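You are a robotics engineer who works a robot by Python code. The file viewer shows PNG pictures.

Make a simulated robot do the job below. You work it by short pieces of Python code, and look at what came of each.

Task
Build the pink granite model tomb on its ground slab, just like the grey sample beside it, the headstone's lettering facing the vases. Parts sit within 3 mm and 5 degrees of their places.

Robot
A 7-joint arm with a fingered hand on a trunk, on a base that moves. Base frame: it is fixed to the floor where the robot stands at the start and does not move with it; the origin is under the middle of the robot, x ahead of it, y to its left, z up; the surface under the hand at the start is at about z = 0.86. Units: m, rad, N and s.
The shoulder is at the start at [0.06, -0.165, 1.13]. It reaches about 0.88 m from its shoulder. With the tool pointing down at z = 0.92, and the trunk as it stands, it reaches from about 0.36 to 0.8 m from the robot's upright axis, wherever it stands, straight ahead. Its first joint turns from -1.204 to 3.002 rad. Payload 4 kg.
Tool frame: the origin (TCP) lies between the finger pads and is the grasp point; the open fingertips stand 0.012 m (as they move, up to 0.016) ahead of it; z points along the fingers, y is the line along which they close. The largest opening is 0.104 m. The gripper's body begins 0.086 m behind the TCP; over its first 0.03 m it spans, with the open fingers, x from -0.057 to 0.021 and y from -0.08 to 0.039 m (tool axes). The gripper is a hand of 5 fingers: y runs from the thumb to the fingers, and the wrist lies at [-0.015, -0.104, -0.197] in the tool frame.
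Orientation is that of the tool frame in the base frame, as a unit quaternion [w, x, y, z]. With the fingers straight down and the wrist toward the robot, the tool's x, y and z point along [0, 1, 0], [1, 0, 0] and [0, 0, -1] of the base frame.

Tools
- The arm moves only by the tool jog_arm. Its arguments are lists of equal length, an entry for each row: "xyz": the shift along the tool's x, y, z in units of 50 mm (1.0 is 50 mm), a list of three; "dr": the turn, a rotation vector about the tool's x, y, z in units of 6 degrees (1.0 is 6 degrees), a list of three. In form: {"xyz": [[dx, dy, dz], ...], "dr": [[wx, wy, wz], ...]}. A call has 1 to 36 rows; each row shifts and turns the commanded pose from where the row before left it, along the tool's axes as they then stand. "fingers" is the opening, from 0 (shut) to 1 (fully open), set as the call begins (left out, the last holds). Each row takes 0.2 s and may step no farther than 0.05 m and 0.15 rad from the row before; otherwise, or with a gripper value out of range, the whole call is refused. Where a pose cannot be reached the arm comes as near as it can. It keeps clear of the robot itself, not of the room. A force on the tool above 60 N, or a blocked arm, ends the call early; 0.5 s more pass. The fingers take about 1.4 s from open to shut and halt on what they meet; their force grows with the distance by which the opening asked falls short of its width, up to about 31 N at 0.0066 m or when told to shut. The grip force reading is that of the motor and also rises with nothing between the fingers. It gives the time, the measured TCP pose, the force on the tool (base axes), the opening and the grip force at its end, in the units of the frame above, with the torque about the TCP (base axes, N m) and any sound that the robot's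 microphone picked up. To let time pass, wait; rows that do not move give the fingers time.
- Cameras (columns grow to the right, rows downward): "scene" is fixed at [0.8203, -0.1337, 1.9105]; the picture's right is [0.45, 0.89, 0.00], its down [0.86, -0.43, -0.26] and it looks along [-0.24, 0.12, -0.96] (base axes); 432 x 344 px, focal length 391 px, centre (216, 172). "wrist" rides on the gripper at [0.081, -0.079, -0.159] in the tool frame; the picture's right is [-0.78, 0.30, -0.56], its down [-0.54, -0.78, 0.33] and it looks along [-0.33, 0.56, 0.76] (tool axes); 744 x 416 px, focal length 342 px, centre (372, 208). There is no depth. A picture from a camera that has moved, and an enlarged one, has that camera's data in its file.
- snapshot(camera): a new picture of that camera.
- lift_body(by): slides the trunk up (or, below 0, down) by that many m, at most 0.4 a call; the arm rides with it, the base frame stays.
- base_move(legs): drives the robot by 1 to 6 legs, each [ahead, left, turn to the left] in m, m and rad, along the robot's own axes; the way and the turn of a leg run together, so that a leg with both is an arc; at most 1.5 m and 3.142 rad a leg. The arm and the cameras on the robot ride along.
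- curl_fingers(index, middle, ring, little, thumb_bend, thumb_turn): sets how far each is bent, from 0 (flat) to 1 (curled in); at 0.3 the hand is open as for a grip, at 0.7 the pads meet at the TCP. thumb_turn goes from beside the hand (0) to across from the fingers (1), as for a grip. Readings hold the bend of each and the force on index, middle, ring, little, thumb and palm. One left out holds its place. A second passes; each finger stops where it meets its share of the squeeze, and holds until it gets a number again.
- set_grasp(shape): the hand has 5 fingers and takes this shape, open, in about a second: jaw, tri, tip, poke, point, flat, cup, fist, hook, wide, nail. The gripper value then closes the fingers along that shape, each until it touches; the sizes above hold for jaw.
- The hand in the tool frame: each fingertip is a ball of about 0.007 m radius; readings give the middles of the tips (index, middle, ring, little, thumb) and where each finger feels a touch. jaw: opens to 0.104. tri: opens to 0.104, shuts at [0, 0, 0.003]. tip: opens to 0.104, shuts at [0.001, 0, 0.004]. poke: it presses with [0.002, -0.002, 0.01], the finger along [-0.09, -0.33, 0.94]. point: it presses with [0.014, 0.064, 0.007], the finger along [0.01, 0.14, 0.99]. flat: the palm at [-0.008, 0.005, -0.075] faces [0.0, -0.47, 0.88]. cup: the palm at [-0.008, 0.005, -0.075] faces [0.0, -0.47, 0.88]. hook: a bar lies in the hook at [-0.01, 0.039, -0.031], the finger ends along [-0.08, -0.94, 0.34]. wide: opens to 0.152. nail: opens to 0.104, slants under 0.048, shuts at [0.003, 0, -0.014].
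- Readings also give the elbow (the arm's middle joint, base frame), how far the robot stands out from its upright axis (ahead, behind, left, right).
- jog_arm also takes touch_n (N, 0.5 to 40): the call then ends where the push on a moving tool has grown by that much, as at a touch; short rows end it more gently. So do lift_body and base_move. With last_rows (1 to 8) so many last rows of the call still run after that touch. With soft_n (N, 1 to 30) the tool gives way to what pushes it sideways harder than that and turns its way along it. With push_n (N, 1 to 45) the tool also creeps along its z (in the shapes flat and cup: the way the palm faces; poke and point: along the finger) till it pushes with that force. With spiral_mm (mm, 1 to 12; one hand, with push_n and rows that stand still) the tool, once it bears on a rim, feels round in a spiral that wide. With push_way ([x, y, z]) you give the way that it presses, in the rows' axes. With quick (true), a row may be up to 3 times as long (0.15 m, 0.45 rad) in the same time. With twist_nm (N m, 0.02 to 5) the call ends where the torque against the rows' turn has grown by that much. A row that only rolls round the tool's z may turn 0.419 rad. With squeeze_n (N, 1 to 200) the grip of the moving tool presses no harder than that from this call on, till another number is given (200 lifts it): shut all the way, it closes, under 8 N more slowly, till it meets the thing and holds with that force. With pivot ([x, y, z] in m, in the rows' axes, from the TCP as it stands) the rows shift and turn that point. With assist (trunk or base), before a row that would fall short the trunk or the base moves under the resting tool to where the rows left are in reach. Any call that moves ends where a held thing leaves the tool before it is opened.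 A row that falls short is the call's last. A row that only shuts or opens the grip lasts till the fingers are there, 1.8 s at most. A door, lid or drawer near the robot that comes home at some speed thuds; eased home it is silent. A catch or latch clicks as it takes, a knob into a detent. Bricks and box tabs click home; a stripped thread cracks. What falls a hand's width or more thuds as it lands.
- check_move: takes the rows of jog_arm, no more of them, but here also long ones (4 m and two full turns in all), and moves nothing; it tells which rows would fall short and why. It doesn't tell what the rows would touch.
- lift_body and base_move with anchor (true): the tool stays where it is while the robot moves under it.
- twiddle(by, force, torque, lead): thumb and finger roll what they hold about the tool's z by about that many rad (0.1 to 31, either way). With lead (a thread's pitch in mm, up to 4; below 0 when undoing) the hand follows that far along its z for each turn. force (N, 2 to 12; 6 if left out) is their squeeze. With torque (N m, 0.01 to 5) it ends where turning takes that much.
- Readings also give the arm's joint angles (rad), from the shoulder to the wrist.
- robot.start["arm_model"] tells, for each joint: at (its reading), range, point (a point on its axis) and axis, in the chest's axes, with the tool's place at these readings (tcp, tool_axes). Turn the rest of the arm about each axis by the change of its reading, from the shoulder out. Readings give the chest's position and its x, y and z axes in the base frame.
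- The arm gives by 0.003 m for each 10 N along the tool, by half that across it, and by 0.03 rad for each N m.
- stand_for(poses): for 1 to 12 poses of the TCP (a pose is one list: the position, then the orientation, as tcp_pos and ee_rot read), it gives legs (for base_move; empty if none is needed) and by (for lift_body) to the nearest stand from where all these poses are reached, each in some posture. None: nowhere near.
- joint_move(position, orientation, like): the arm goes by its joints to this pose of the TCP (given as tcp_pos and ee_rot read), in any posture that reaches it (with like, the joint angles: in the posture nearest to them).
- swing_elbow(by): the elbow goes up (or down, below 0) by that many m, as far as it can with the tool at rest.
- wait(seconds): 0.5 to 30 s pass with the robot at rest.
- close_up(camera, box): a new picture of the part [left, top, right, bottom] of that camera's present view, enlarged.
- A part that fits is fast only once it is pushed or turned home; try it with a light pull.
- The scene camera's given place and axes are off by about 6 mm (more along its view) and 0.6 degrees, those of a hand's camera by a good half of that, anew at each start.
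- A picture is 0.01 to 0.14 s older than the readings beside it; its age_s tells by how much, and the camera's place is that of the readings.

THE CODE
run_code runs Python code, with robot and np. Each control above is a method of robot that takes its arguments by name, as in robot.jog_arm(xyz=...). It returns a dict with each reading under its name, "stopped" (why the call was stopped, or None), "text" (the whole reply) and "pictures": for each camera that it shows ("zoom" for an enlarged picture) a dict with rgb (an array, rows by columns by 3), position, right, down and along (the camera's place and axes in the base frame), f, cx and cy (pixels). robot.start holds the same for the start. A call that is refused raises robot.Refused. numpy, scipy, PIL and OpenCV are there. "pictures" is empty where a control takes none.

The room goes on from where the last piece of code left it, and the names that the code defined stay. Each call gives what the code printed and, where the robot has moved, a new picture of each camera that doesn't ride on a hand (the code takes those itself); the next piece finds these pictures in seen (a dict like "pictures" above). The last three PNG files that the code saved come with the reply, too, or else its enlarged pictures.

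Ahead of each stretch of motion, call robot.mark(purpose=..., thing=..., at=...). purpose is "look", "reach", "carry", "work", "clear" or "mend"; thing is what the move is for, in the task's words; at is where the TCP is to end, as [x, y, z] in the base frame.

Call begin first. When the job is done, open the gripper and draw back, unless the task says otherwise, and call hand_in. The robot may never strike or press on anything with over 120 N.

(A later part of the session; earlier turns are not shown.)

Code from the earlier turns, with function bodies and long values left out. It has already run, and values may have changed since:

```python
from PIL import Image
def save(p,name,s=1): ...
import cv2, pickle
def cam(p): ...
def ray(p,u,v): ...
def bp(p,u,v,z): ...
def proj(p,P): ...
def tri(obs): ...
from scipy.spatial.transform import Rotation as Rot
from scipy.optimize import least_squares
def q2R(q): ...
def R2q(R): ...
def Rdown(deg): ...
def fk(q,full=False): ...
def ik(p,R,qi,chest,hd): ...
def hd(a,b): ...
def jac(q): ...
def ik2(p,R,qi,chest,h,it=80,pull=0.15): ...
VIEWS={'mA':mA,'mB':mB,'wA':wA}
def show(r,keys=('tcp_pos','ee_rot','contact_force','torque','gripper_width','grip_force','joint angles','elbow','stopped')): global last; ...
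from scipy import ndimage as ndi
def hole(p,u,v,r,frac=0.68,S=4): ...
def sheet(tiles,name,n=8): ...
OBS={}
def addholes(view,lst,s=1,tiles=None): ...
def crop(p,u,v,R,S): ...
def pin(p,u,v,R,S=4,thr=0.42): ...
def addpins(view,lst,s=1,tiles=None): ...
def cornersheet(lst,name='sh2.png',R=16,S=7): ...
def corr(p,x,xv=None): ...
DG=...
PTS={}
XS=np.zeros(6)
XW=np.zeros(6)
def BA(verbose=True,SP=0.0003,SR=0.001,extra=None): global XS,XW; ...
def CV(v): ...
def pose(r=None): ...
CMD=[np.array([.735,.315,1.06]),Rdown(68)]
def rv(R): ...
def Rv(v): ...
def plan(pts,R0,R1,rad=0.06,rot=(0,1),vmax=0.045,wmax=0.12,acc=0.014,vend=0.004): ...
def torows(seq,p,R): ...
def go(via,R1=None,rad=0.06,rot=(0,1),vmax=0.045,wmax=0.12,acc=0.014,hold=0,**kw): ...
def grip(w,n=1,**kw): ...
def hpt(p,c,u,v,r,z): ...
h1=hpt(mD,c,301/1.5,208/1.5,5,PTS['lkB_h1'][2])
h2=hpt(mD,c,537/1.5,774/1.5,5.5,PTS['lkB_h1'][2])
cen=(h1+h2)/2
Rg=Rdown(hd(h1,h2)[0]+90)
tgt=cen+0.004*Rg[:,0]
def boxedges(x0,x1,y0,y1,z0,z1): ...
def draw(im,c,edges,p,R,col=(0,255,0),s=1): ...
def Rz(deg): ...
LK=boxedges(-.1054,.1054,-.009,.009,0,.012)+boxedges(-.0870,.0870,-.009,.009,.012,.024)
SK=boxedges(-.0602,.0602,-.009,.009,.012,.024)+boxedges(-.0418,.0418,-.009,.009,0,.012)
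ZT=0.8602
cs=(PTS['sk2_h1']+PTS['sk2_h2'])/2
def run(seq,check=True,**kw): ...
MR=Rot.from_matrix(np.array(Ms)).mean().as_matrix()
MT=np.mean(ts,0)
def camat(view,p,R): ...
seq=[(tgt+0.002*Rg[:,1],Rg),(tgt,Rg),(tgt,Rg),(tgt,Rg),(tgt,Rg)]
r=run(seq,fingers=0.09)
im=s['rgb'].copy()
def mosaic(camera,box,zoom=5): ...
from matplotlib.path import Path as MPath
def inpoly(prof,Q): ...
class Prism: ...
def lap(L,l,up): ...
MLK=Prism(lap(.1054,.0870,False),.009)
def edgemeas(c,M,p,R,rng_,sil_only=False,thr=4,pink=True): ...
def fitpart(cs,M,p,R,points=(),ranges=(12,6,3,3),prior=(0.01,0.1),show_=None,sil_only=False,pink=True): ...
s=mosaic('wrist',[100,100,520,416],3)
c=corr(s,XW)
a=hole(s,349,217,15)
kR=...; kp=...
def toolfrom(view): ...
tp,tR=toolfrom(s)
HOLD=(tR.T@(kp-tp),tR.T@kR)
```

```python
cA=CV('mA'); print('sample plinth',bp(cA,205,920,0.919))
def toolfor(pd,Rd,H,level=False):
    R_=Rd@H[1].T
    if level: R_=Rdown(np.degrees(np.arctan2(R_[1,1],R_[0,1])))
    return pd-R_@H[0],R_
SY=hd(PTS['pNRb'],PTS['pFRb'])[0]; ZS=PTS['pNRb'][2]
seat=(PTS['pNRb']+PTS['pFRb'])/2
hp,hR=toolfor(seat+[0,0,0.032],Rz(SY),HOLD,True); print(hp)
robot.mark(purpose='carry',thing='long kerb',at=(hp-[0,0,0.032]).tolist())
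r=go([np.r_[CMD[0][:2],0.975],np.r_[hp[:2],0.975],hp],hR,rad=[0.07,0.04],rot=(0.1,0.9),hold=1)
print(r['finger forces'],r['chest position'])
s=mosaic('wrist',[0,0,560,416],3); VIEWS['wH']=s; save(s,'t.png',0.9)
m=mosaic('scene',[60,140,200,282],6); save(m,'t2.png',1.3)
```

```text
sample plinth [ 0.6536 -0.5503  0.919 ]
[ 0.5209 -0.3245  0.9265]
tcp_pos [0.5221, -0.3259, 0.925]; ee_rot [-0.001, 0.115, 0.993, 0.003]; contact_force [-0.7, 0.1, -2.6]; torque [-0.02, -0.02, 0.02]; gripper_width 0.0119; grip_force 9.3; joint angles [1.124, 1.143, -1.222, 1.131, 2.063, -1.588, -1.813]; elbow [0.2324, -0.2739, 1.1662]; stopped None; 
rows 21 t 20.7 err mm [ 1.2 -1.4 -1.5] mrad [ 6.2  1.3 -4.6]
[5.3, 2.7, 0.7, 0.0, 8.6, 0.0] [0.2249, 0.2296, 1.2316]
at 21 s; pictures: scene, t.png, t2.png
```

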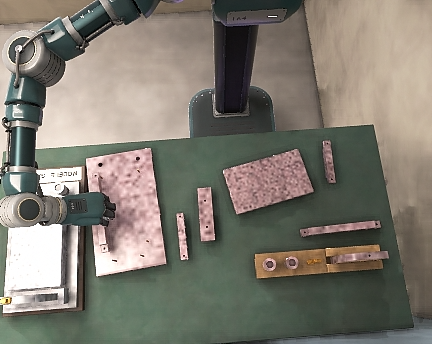

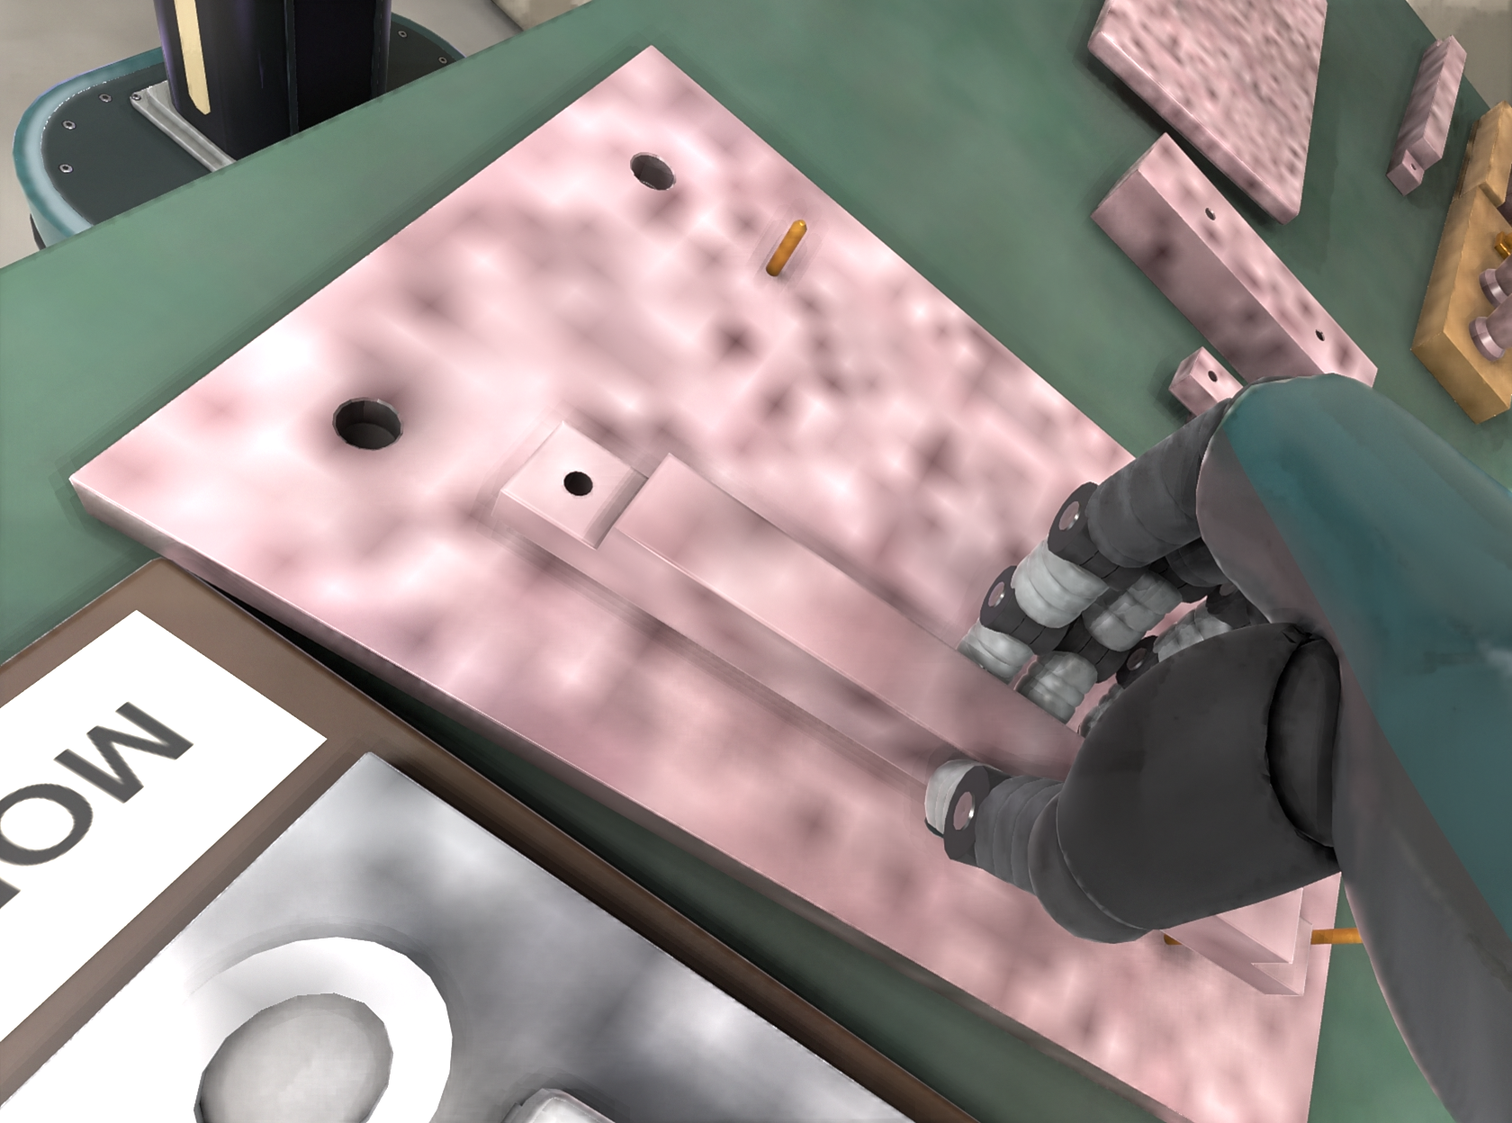

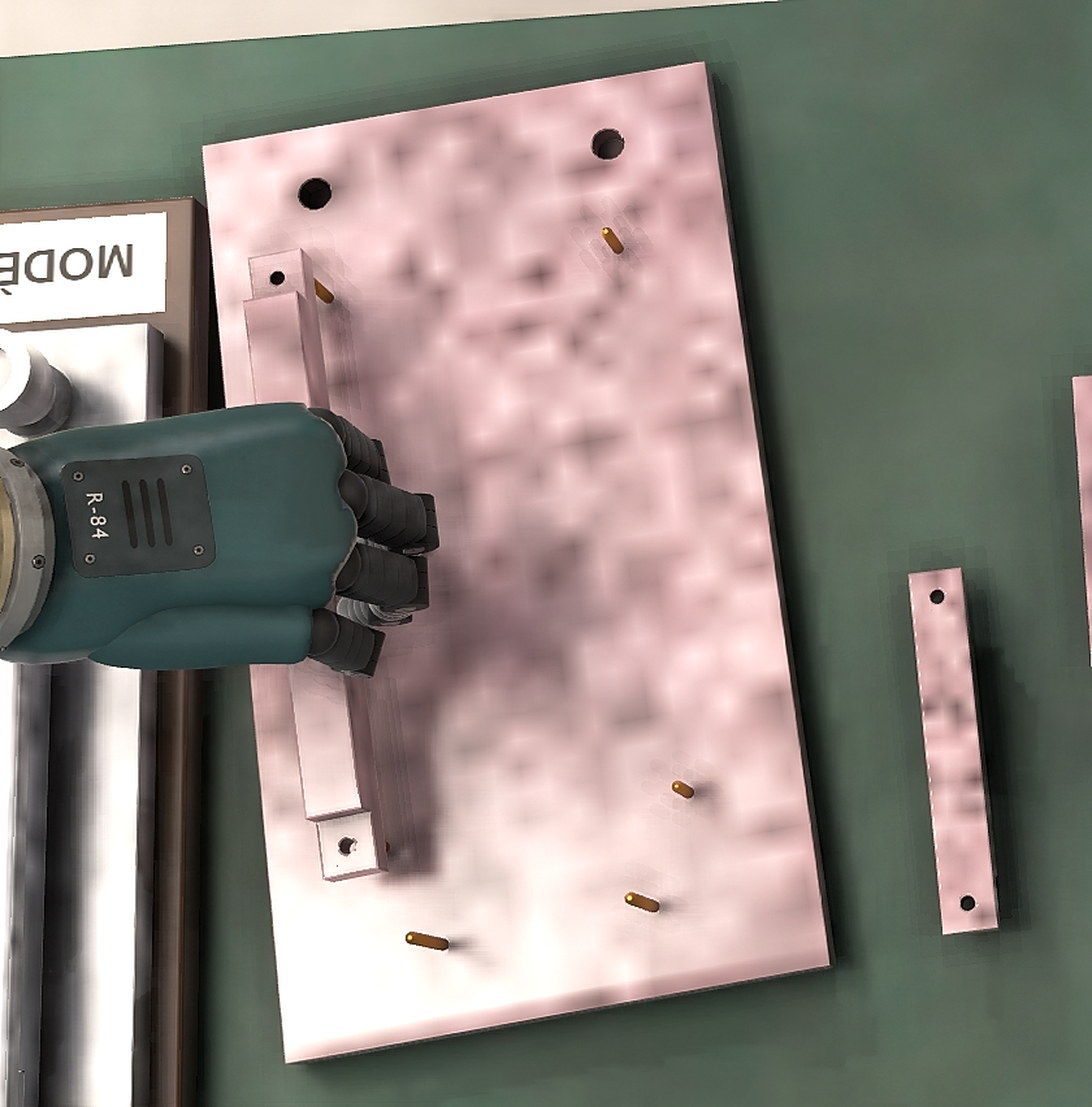

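```python
T=[]
addholes('wH',[('vh1',367,424,30),('vh2',652,171,20),('pl_h1',1210,213,5.5),('pl_h2',1319,335,5),('sk1_h1',1212,376,5)],.9,T)
addholes('wE',[('sk2_h1',240/.75,793/.75,25)],1,T); addholes('wF',[('sk2_h1',813,678,17)],1,T); addholes('wG',[('sk2_h1',529,650,17)],1,T)
sheet(T,'sh.png'); T=[]
addpins('wH',[('pNL',786,248,45,'tb'),('pPR',1335,937,36,'b')],.9,T); sheet(T,'sh3.png')
cornersheet([('wH','sNR',71/.9,479/.9),('wH','sNL',652/.9,46/.9)],R=16,S=10)
```

```text
wH vh1 406.6 471.3 [54.5 77.1]
wH vh2 724.2 190.9 [32.6 53.4]
wH pl_h1 1344.4 238.0 [ 6.9 16.1]
wH pl_h2 1466.7 372.6 [ 6.9 13.7]
wH sk1_h1 1347.0 417.7 [ 7.4 13.8]
wE sk2_h1 319.1 1057.8 [44.1 59. ]
wF sk2_h1 813.3 677.1 [32.7 36.6]
wG sk2_h1 528.6 649.8 [32.2 35.5]
wH pNL [888.  252.1] [858.1 299.4] 16.2
wH pPR [1504.  1039.3] [1461.4 1040.7] 16.4
at 21 s; pictures: sh.png, sh3.png, sh2.png
```

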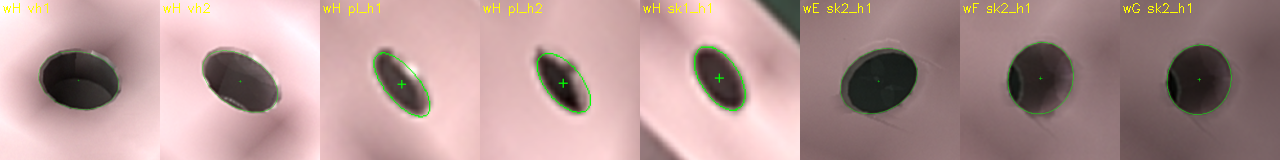

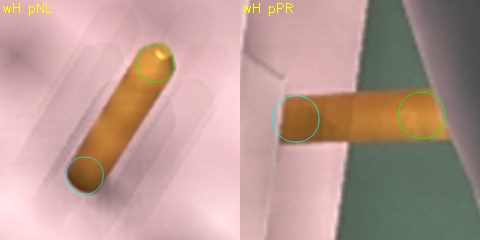

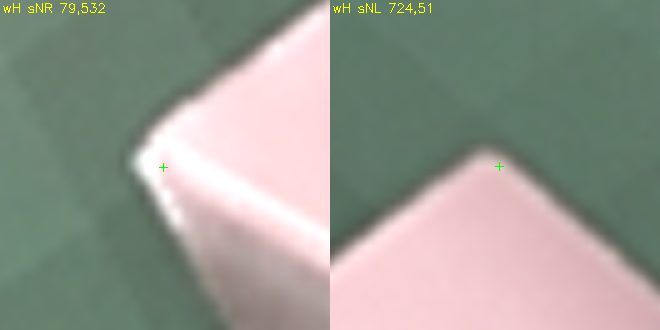

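```python
del OBS[('wH','pPRb')]
OBS[('wH','sNR')]=(77.5,529.5,3); OBS[('wH','sNL')]=(723.2,49,2)
for n in('pl_h1','pl_h2'): OBS[('wH',n)]=OBS[('wH',n)][:2]+(1.0,)
BA(SP=0.0007,SR=0.002)
for g in DG: print([np.round(hd(PTS[a],PTS[b]),4).tolist() for a,b in g])
```

```text
mB rms px 0.08 [] 
mC rms px 0.25 [] 
wA rms px 0.26 [] [ 0.55  0.49  0.6   2.57 -1.8   1.5 ]
wB rms px 0.21 [] [-0.04 -0.11 -0.21 -0.15  0.34  1.  ]
wC rms px 0.4 [] [-0.08  0.03 -0.35  0.28  0.4  -0.8 ]
wD rms px 0.1 [] [ 0.18  0.18  0.21  0.16 -0.53  0.48]
wH rms px 0.57 [] [-0.05 -0.21  0.32  0.55  0.49 -0.46]
wE rms px 0.03 [] [-0.15  0.3   0.01 -0.01  0.   -0.32]
wF rms px 0.07 [] [-0.33 -0.41 -0.16  0.06 -0.06  0.04]
wG rms px 0.06 [] [ 0.46  0.14  0.16 -0.05  0.07  0.09]
cost 11.553522917732158 XS [-1.  -1.3  4.5  7.6 -5.9  2.2] XW [ 1.4  0.5 -0.4  1.9 -0.3  0.5] sd [1.6 1.2 2.1 2.  1.6 1.7]
hs_h [0.9199 0.2026 0.99  ] [ 3.4 11.1 30. ]
lkA_h1 [0.8061 0.126  0.8745] [0.7 0.6 2.9]
lkA_h2 [0.8728 0.306  0.8745] [0.8 0.8 2.9]
lkB_h1 [0.6453 0.3759 0.8745] [0.7 0.7 2.9]
lkB_h2 [0.8231 0.3035 0.8745] [0.7 0.7 2.9]
pFLb [ 0.6448 -0.2516  0.8786] [0.6 0.6 2.9]
pFLt [ 0.6448 -0.2516  0.898 ] [0.6 0.6 2.8]
pFRb [ 0.6158 -0.3495  0.8786] [0.7 0.7 2.9]
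pFRt [ 0.6158 -0.3495  0.898 ] [0.7 0.7 2.8]
pNLb [ 0.4608 -0.197   0.8786] [0.6 0.6 2.9]
pNLt [ 0.4608 -0.197   0.898 ] [0.6 0.6 2.8]
pNRb [ 0.4318 -0.2949  0.8786] [0.7 0.7 2.9]
pNRt [ 0.4318 -0.2949  0.898 ] [0.7 0.7 2.8]
pPLb [ 0.6738 -0.277   0.8786] [0.7 0.6 2.9]
pPLt [ 0.6738 -0.277   0.9177] [0.7 0.6 2.9]
pPRb [ 0.6538 -0.3442  0.8786] [0.7 0.7 2.9]
pPRt [ 0.6538 -0.3442  0.9177] [0.7 0.7 2.9]
pl_h1 [ 0.6161 -0.0723  0.8919] [0.5 0.5 2.9]
pl_h2 [ 0.681  -0.0986  0.8919] [0.5 0.5 2.9]
sFL [ 0.717  -0.2325  0.8786] [0.6 0.7 2.9]
sFR [ 0.6661 -0.4047  0.8786] [0.8 0.8 2.9]
sNL [ 0.4108 -0.1421  0.8786] [0.7 0.7 2.9]
sNR [ 0.3599 -0.3138  0.8786] [0.8 0.7 2.9]
sk1_h1 [ 0.6238 -0.1492  0.8862] [0.6 0.6 2.8]
sk1_h2 [ 0.7201 -0.1833  0.8863] [0.6 0.6 2.8]
sk2_h1 [0.6226 0.3013 0.8863] [0.6 0.7 2.8]
sk2_h2 [0.7157 0.2594 0.8863] [0.6 0.6 2.8]
v1 [ 0.8364 -0.0025  0.9264] [0.6 0.6 2.9]
v2 [0.8573 0.0485 0.9264] [0.7 0.6 2.9]
vh1 [ 0.3941 -0.2849  0.8786] [0.7 0.7 2.9]
vh2 [ 0.4237 -0.1854  0.8785] [0.6 0.6 2.9]
[[-16.5159, 0.1919], [-16.5222, 0.1919], [69.6745, 0.1919], [-22.189, 0.1919]]
[[73.4788, 0.1021], [73.4888, 0.1021], [-19.4942, 0.1021], [-24.23, 0.1021]]
[[73.4753, 0.0701], [-22.0763, 0.0701]]
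[[11.4963, 0.2174], [-44.5332, 0.2174]]
[[12.8175, 0.3662], [-45.8127, 0.3662]]
at 21 s; pictures: none, as the robot has not moved
```

```python
MLK=Prism(lap(.105,.0866,False),.009); MSK=Prism(lap(.060,.0416,True),.009)
ZS=PTS['pNRb'][2]; ZT=PTS['lkA_h1'][2]-0.012; SY=-16.52
print(ZS,ZT)
def findhole(view,c,X,rad=0.0025,tiles=None,search=8):
    uv=proj(c,X); r=rad*c['f']/((X-c['position'])@c['along'])*0.92
    g=ndi.gaussian_filter(view['rgb'][...,0].astype(float),r*0.5); u0,v0=np.round(uv).astype(int); S=int(search+r*0.5)
    sub=g[max(0,v0-S):v0+S+1,max(0,u0-S):u0+S+1]; j,i=np.unravel_index(sub.argmin(),sub.shape)
    a,b,ax,t=hole(view,max(0,u0-S)+i,max(0,v0-S)+j,r)
    if tiles is not None: tiles.append(('',t))
    return a,b
cw=CV('wH'); csn=corr(m,XS); tp,tR=toolfrom(s); kp,kR=tp+tR@HOLD[0],tR@HOLD[1]
T=[]; HL=[np.array([-.096,0,.012]),np.array([.096,0,.012])]
pts=[(cw,HL[0],*findhole(s,cw,kp+kR@HL[0],tiles=T),0.4)]+[(csn,h,*findhole(m,csn,kp+kR@h,tiles=T),0.3 if h[0]<0 else 0.6) for h in HL]
sheet(T,'sh.png')
kp,kR=fitpart([cw,csn],MLK,kp,kR,points=pts,ranges=(6,4,3),show_=['t.png','t2.png'])
def report(kp,kR,hs,pins):
    for h,pn in zip(hs,pins):
        X=kp+kR@np.r_[h[:2],0]; d=X-PTS[pn]; print(pn,'underside hole - pin foot (along, across, up) mm',(Rz(SY).T@d*1000).round(2))
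report(kp,kR,HL,['pNRb','pFRb'])
k2=fitpart([cw],MLK,kp,kR,points=pts[:1],ranges=(4,3)); report(*k2,HL,['pNRb','pFRb'])
```

```text
0.8785693342336803 0.862526605020105
fit [ 0.5255 -0.3262  0.9064] ypr [-15.05   0.7    0.34] n [255, 243] sd [0.04 0.05 0.07 2.8  1.15 0.51] pts [[-0.3, 0.2], [-0.2, -0.1], [2.3, 0.5]]
pNRb underside hole - pin foot (along, across, up) mm [ 2.79 -5.76 28.97]
pFRb underside hole - pin foot (along, across, up) mm [ 2.78 -0.84 26.6 ]
fit [ 0.5255 -0.326   0.9061] ypr [-15.1    0.57   0.23] n [256] sd [0.05 0.08 0.18 3.49 1.89 1.04] pts [[-0.3, 0.3]]
pNRb underside hole - pin foot (along, across, up) mm [ 2.78 -5.53 28.44]
pFRb underside hole - pin foot (along, across, up) mm [ 2.77 -0.77 26.52]
at 21 s; pictures: sh.png, t.png, t2.png
```

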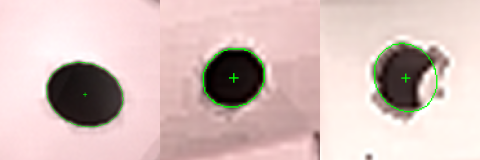

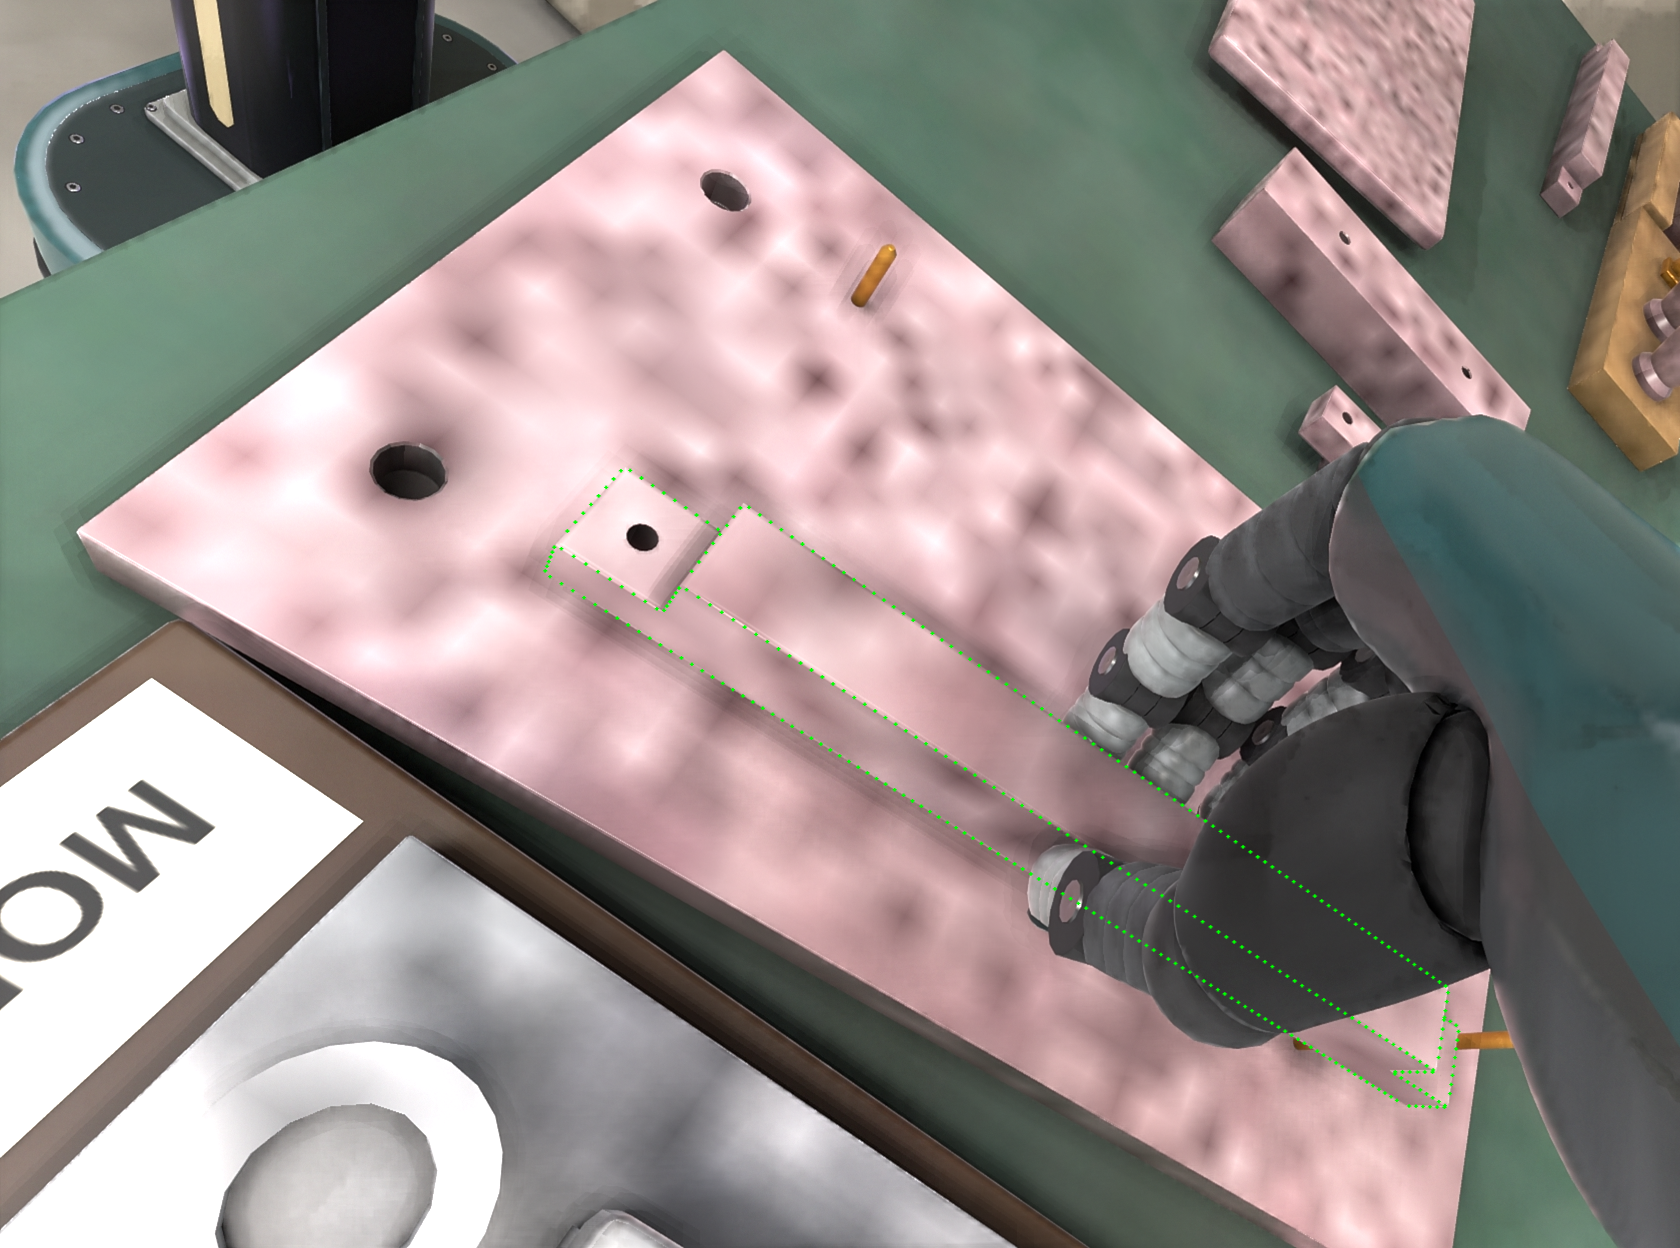

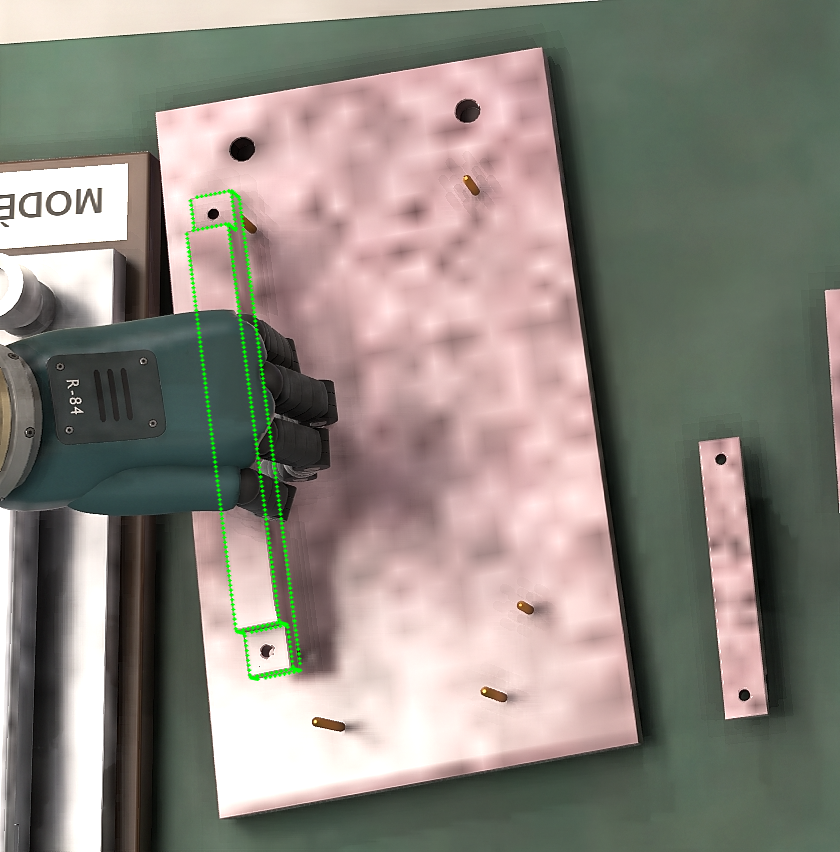

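```python
def corrected(kp,kR,pd,Rd):
    D=Rd@kR.T; return pd+D@(CMD[0]-kp),D@CMD[1]
def fitcam(view,names,tiles=None,verbose=True,extra=()):
    # wrist camera pose from fixed features, with the reading as a prior
    c=corr(view,XW); ob=[]
    for n in names:
        if n[0]=='p' and n[1]!='l':
            use=n[3:] or 'tb'; n=n[:3]; a,b=proj(c,PTS[n+'t']),proj(c,PTS[n+'b']); mid=(a+b)/2
            try: tp_,bs,w,t=pin(view,*mid,int(np.linalg.norm(a-b)/2+22))
            except Exception as ex: print('no pin',n); continue
            if 't' in use: ob.append((PTS[n+'t'],*tp_,0.7,n+'t'))
            if 'b' in use: ob.append((PTS[n+'b'],*bs,1.0,n+'b'))
            if tiles is not None: tiles.append((n,cv2.resize(t,(160,160))))
        else:
            ob.append((PTS[n],*findhole(view,c,PTS[n],0.0055 if n[:2]=='vh' else 0.0025,tiles),0.6,n))
    ob+=list(extra)
    def f(x):
        cc=corr(view,XW,x); return np.concatenate([x[:3]/0.0007,x[3:]/0.002]+[(proj(cc,X)-[u,v])/sg for X,u,v,sg,n in ob])
    sol=least_squares(f,np.zeros(6),x_scale=0.001,loss='soft_l1'); cc=corr(view,XW,sol.x)
    if verbose: print('cam',(sol.x*1000).round(2),[(n,(proj(cc,X)-[u,v]).round(1).tolist()) for X,u,v,sg,n in ob])
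    return cc,ob
def held(view): 
    c=corr(view,XW); Rc_=np.stack([c['right'],c['down'],c['along']],1); return c['position']+Rc_@INCAM[0],Rc_@INCAM[1]
def setheld(c,kp,kR):
    global INCAM
    Rc_=np.stack([c['right'],c['down'],c['along']],1); INCAM=(Rc_.T@(kp-c['position']),Rc_.T@kR)
setheld(cw,kp,kR)
seat=(PTS['pNRb']+PTS['pFRb'])/2
p1,R1=corrected(kp,kR,seat+[0,0,0.024],Rz(SY))
r=go([p1],R1,vmax=0.004,acc=0.003,hold=1)
def measure(M,holes,feat,pins,wbox=[0,0,560,416],sbox=[60,140,200,282],wh=(0,),sh=(0,1),pics=True,ranges=(6,4,3)):
    global s,m,cw,csn
    s=mosaic('wrist',wbox,3); m=mosaic('scene',sbox,6); T=[]
    cw,ob=fitcam(s,feat,T); csn=corr(m,XS)
    Rc_=np.stack([cw['right'],cw['down'],cw['along']],1); kp,kR=cw['position']+Rc_@INCAM[0],Rc_@INCAM[1]
    pts=[(cw,holes[i],*findhole(s,cw,kp+kR@holes[i],tiles=T),0.4) for i in wh]+[(csn,holes[i],*findhole(m,csn,kp+kR@holes[i],tiles=T),0.4) for i in sh]
    if T: sheet(T,'sh.png')
    kp,kR=fitpart([cw,csn],M,kp,kR,points=pts,ranges=ranges,show_=['t.png','t2.png'] if pics else None)
    report(kp,kR,holes,pins); setheld(cw,kp,kR); return kp,kR
kp,kR=measure(MLK,HL,['vh1','vh2','pNL','pl_h1','sk1_h1'],['pNRb','pFRb'],pics=False)
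```

```text
tcp_pos [0.5206, -0.3192, 0.9225]; ee_rot [0.005, 0.125, 0.992, -0.003]; contact_force [0.0, -0.3, -2.1]; torque [-0.03, -0.01, 0.03]; gripper_width 0.0116; grip_force 12.4; joint angles [1.107, 1.171, -1.218, 1.189, 2.065, -1.539, -1.784]; elbow [0.2262, -0.2772, 1.1697]; stopped None; 
rows 3 t 21.5 err mm [ 1.6  1.1 -0.2] mrad [2.  0.8 0.9]
cam [ 1.42  1.17 -0.69  1.09  1.37  0.17] [('vh1', [0.3, 0.2]), ('vh2', [0.5, -0.5]), ('pNLt', [-0.5, -0.2]), ('pNLb', [-0.3, 0.4]), ('pl_h1', [0.3, -0.7]), ('sk1_h1', [-13.2, 14.7])]
fit [ 0.5241 -0.3214  0.904 ] ypr [-16.83  -0.3   -0.61] n [260, 256] sd [0.05 0.05 0.08 2.75 1.18 0.53] pts [[-0.5, 0.0], [-0.2, -0.2], [1.3, 0.5]]
pNRb underside hole - pin foot (along, across, up) mm [ 0.01  1.38 24.89]
pFRb underside hole - pin foot (along, across, up) mm [ 0.06  0.33 25.89]
at 22 s; pictures: scene, sh.png
```

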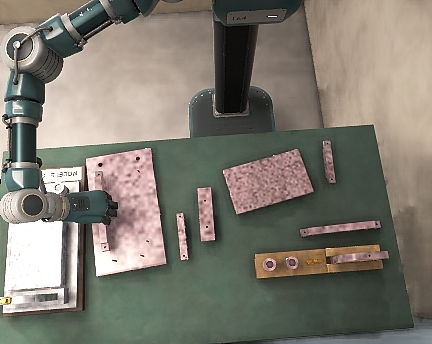

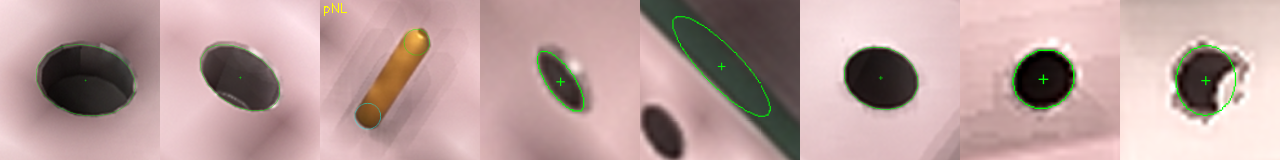

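```python
kp,kR=measure(MLK,HL,['vh1','vh2','pNL','pl_h1'],['pNRb','pFRb'],pics=False)
def lower(kp,kR,seat,Rd,ztip,zend,touch=3.0,step=0.003,gain=1.0,**kw):
    # first row lines the part up, the rest go straight down
    Rd2=Rv(rv(Rd@kR.T)*gain)@kR; pd=np.r_[kp[:2]+gain*(seat[:2]-kp[:2]),seat[2]+ztip]
    p1,R1=corrected(kp,kR,pd,Rd2)
    n=int(np.ceil((ztip-zend)/step)); seq=[(p1,R1)]+[(p1-np.array([0,0,(ztip-zend)*(i+1)/n]),R1) for i in range(n)]
    return run(seq,touch_n=touch,**kw)
r=lower(kp,kR,seat,Rz(SY),0.0235,-0.001,gain=0.85)
print(r['text'])
```

```text
cam [ 1.42  1.21 -0.37  0.29 -0.09  0.72] [('vh1', [0.2, 0.1]), ('vh2', [0.5, -0.5]), ('pNLt', [-0.6, 0.1]), ('pNLb', [-0.4, 0.5]), ('pl_h1', [-0.1, -0.1])]
fit [ 0.5241 -0.3214  0.9042] ypr [-16.81  -0.42  -0.65] n [259, 255] sd [0.04 0.05 0.08 2.74 1.19 0.52] pts [[-0.4, 0.1], [-0.2, -0.2], [1.2, 0.3]]
pNRb underside hole - pin foot (along, across, up) mm [ 0.05  1.4  24.97]
pFRb underside hole - pin foot (along, across, up) mm [ 0.1   0.41 26.35]
tcp_pos [0.5198, -0.3208, 0.9077]; ee_rot [0.003, 0.125, 0.992, 0.002]; contact_force [1.6, 0.0, -1.7]; torque [-0.01, -0.04, 0.02]; gripper_width 0.0116; grip_force 12.5; joint angles [1.079, 1.155, -1.216, 1.154, 2.07, -1.536, -1.813]; elbow [0.2269, -0.277, 1.1641]; stopped stopped in row 7: the force on the tool changed by as much as was asked; the commanded pose now lies on the row's line, as far along as the tool got; 
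rows 10 t 23.5 err mm [ 1.   0.4 11.6] mrad [ 1.4  0.4 -3.4]
time_s: 23.5
tcp_pos: [0.5198, -0.3208, 0.9077]
ee_rot: [0.003, 0.125, 0.992, 0.002]
contact_force: [1.6, 0.0, -1.7]
torque: [-0.01, -0.04, 0.02]
gripper_width: 0.0116
grip_force: 12.5
shape: jaw
bend: [0.65, 0.65, 0.66, 0.7, 0.65, 1.0]
finger forces: [7.1, 3.6, 1.4, 0.0, 11.6, 0.0]
fingertips: [[0.0049, 0.0133, 0.0038], [-0.0107, 0.013, 0.0045], [-0.0274, 0.0126, 0.0], [-0.0427, 0.009, -0.0122], [-0.0003, -0.016, 0.0027]]
touch: [[0.0055, 0.008, 0.0047], [-0.0107, 0.0076, 0.0044], [-0.0271, 0.0072, 0.0003], -, [-0.0012, -0.0107, 0.0032]]
joint angles: [1.079, 1.155, -1.216, 1.154, 2.07, -1.536, -1.813]
elbow: [0.2269, -0.277, 1.1641]
joints allow a turn about the tool's z of: [4.363, -1.396]
trunk travel left (down, up): [-0.726, 0.184]
robot x, y, heading: [0.2277, 0.2376, -0.395]
stands out: [0.561, 0.24, 0.24, 0.554]
chest position: [0.2253, 0.2296, 1.2316]
chest axes: [[0.9215, -0.3883, -0.0028], [0.3883, 0.9215, 0.0041], [0.001, -0.0048, 1.0]]
stopped in row 7: the force on the tool changed by as much as was asked; the commanded pose now lies on the row's line, as far along as the tool got
at 23 s; pictures: scene, sh.png
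```

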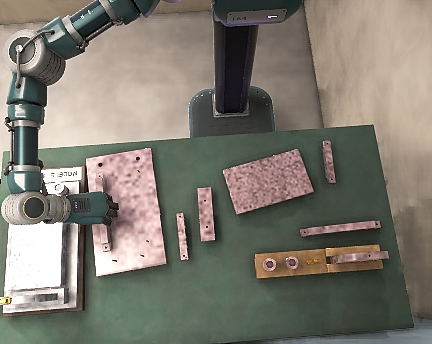

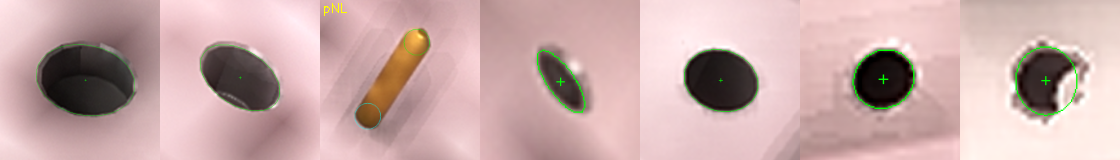

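```python
kp,kR=measure(MLK,HL,['vh1','vh2','pNL','pl_h1'],['pNRb','pFRb'],pics=False)
save(m,'t2.png',1.0)
```

```text
cam [ 0.09  0.44 -1.17 -0.32  0.84  1.22] [('vh1', [0.1, 0.0]), ('vh2', [0.4, -1.0]), ('pNLt', [-0.3, 0.8]), ('pNLb', [-0.2, 0.8]), ('pl_h1', [-0.3, -0.2])]
fit [ 0.5236 -0.3223  0.8901] ypr [-16.41  -1.5    0.42] n [255, 265] sd [0.04 0.05 0.08 2.76 1.15 0.53] pts [[-0.2, 0.2], [0.0, -0.4], [1.3, 0.1]]
pNRb underside hole - pin foot (along, across, up) mm [-0.15 -0.29  8.98]
pFRb underside hole - pin foot (along, across, up) mm [-0.15  0.07 13.98]
at 23 s; pictures: sh.png, t2.png
```

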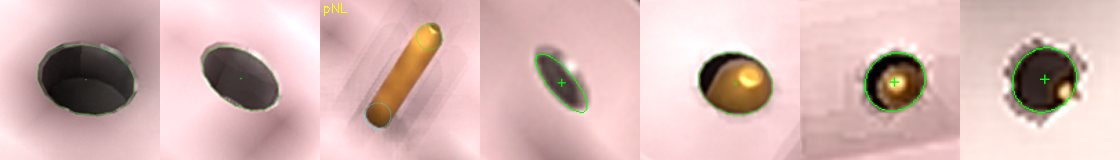

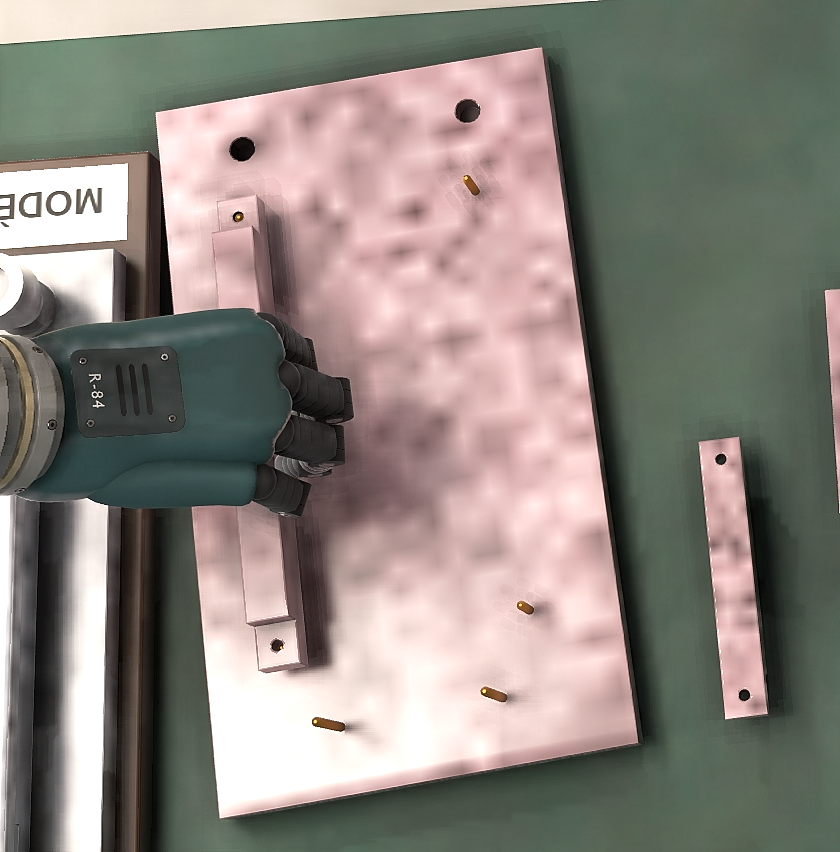

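```python
def run(seq,check=True,**kw):
    xyz,dr=torows(seq,*CMD); start=(CMD[0].copy(),CMD[1].copy())
    if check:
        c=robot.check_move(xyz=xyz,dr=dr)['text']
        if not c.startswith('every row is in reach'): print('CHECK:',c); raise RuntimeError('check')
    r=robot.jog_arm(xyz=xyz,dr=dr,**kw); CMD[0],CMD[1]=seq[-1]
    show(r); p,R=pose(r)
    if r['stopped']:
        best=None; full=[start]+list(seq)
        for (a,Ra),(b,Rb) in zip(full[:-1],full[1:]):
            t=np.clip((p-a)@(b-a)/max((b-a)@(b-a),1e-12),0,1); x=a+t*(b-a); d=np.linalg.norm(x-p)
            if best is None or d<best[0]: best=(d,x,Ra@Rv(rv(Ra.T@Rb)*t))
        CMD[0],CMD[1]=best[1],best[2]
    print('rows',len(seq),'t',r['time_s'],'err mm',((p-CMD[0])*1000).round(1),'mrad',(rv(R@CMD[1].T)*1000).round(1),'mean',r.get('mean force'))
    return r
p1,R1=corrected(kp,kR,np.r_[seat[:2],ZS+0.008]+Rz(SY)@[0.0003,0,0],Rz(SY)@Rv([0.003,-0.008,0]))
seq=[(p1,R1)]+[(p1-[0,0,d],R1) for d in(0.003,0.006,0.008,0.010,0.011)]
r=run(seq,touch_n=8)
kp,kR=measure(MLK,HL,['vh1','vh2','pNL','pl_h1'],['pNRb','pFRb'],wh=(),sh=(),pics=False)
save(m,'t2.png',1.0)
```

```text
tcp_pos [0.5197, -0.3213, 0.8964]; ee_rot [-0.006, 0.122, 0.992, 0.001]; contact_force [0.0, 3.7, 2.3]; torque [0.01, -0.03, 0.08]; gripper_width 0.0127; grip_force 15.8; joint angles [1.068, 1.127, -1.22, 1.112, 2.058, -1.539, -1.831]; elbow [0.2352, -0.2701, 1.1594]; stopped None; 
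rows 6 t 25.2 err mm [-0.9 -0.5  3.1] mrad [-0.7 -0.6  8. ] mean None
cam [ 0.34  0.77 -1.34 -0.52  0.66 -0.46] [('vh1', [0.0, -0.1]), ('vh2', [1.0, -0.4]), ('pNLt', [-0.6, 0.7]), ('pNLb', [-0.2, 0.4]), ('pl_h1', [-0.2, -0.1])]
fit [ 0.5233 -0.3222  0.8785] ypr [-16.44   0.14   0.27] n [249, 255] sd [0.05 0.06 0.09 3.15 1.38 0.6 ] pts []
pNRb underside hole - pin foot (along, across, up) mm [-0.46 -0.25  0.14]
pFRb underside hole - pin foot (along, across, up) mm [-0.4   0.01 -0.36]
at 25 s; pictures: scene, sh.png, t2.png
```

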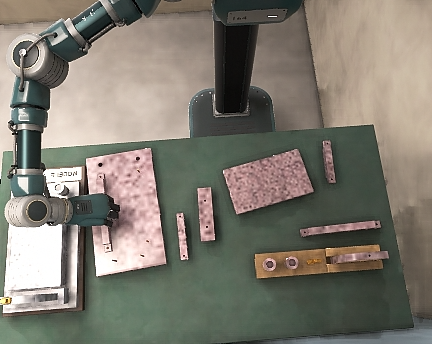

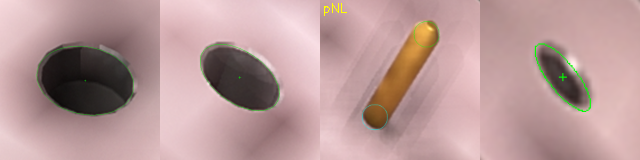

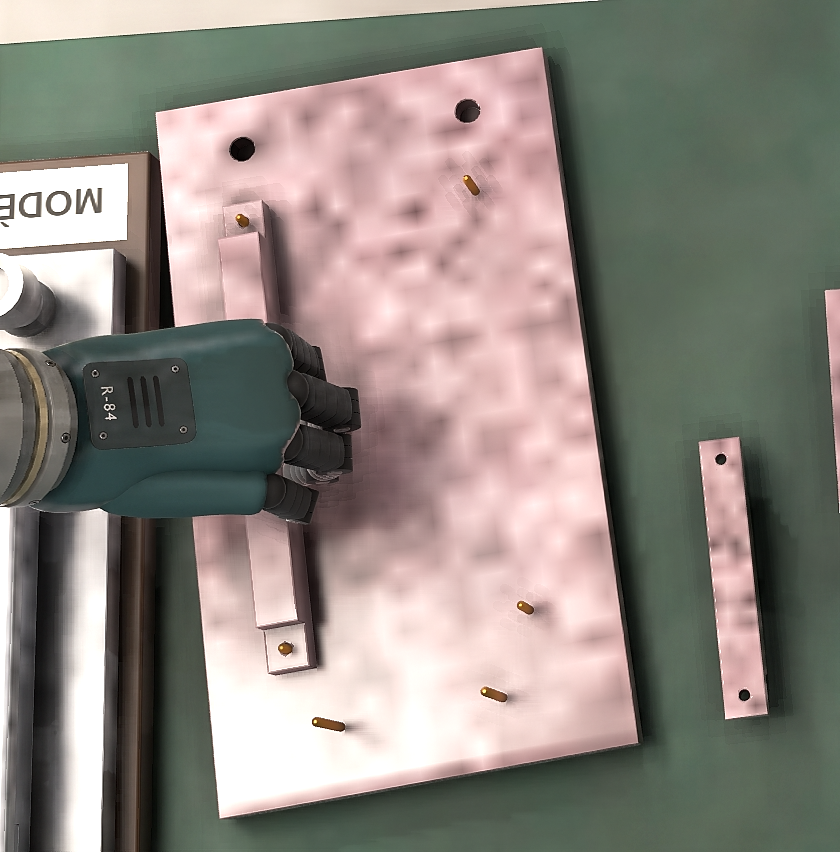

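```python
p,R=pose(); 
for z in (0.03,0.04,0.05): print('knuckle',z,R.T@(bp(csn,360,408,p[2]+z)-p))
mE=mosaic('scene',[245,205,400,290],6); VIEWS['mE']=mE; save(mE,'t.png',1.6)
cB=CV('mB'); cenA=(PTS['lkA_h1']+PTS['lkA_h2'])/2; RA=Rdown(69.67-90)
for n,(u,v) in dict(w1=(812,743),w2=(817,790),w3=(1134,717),w4=(1141,757)).items():
    print(n,[ (RA.T@(bp(cB,u,v,z)-cenA)).round(4) for z in (0.88,0.90,0.92)])
Image.fromarray(VIEWS['wD']['rgb'][900:1248,1000:1600]).resize((1200,696)).save('t2.png')
s2=mosaic('wrist',[480,0,744,200],4); save(s2,'t3.png'); VIEWS['wI']=s2
```

```text
knuckle 0.03 [-0.0116  0.0497 -0.0301]
knuckle 0.04 [-0.0138  0.0517 -0.0401]
knuckle 0.05 [-0.0161  0.0538 -0.0502]
w1 [array([-0.0519,  0.0485, -0.0055]), array([-0.0574,  0.0496, -0.0255]), array([-0.0629,  0.0506, -0.0455])]
w2 [array([-0.0534,  0.0683, -0.0055]), array([-0.0589,  0.0689, -0.0255]), array([-0.0644,  0.0696, -0.0455])]
w3 [array([ 0.0879,  0.0528, -0.0055]), array([ 0.0796,  0.0537, -0.0255]), array([ 0.0714,  0.0546, -0.0455])]
w4 [array([ 0.0871,  0.0697, -0.0055]), array([ 0.0789,  0.0703, -0.0255]), array([ 0.0707,  0.071 , -0.0455])]
at 25 s; pictures: t.png, t2.png, t3.png
```

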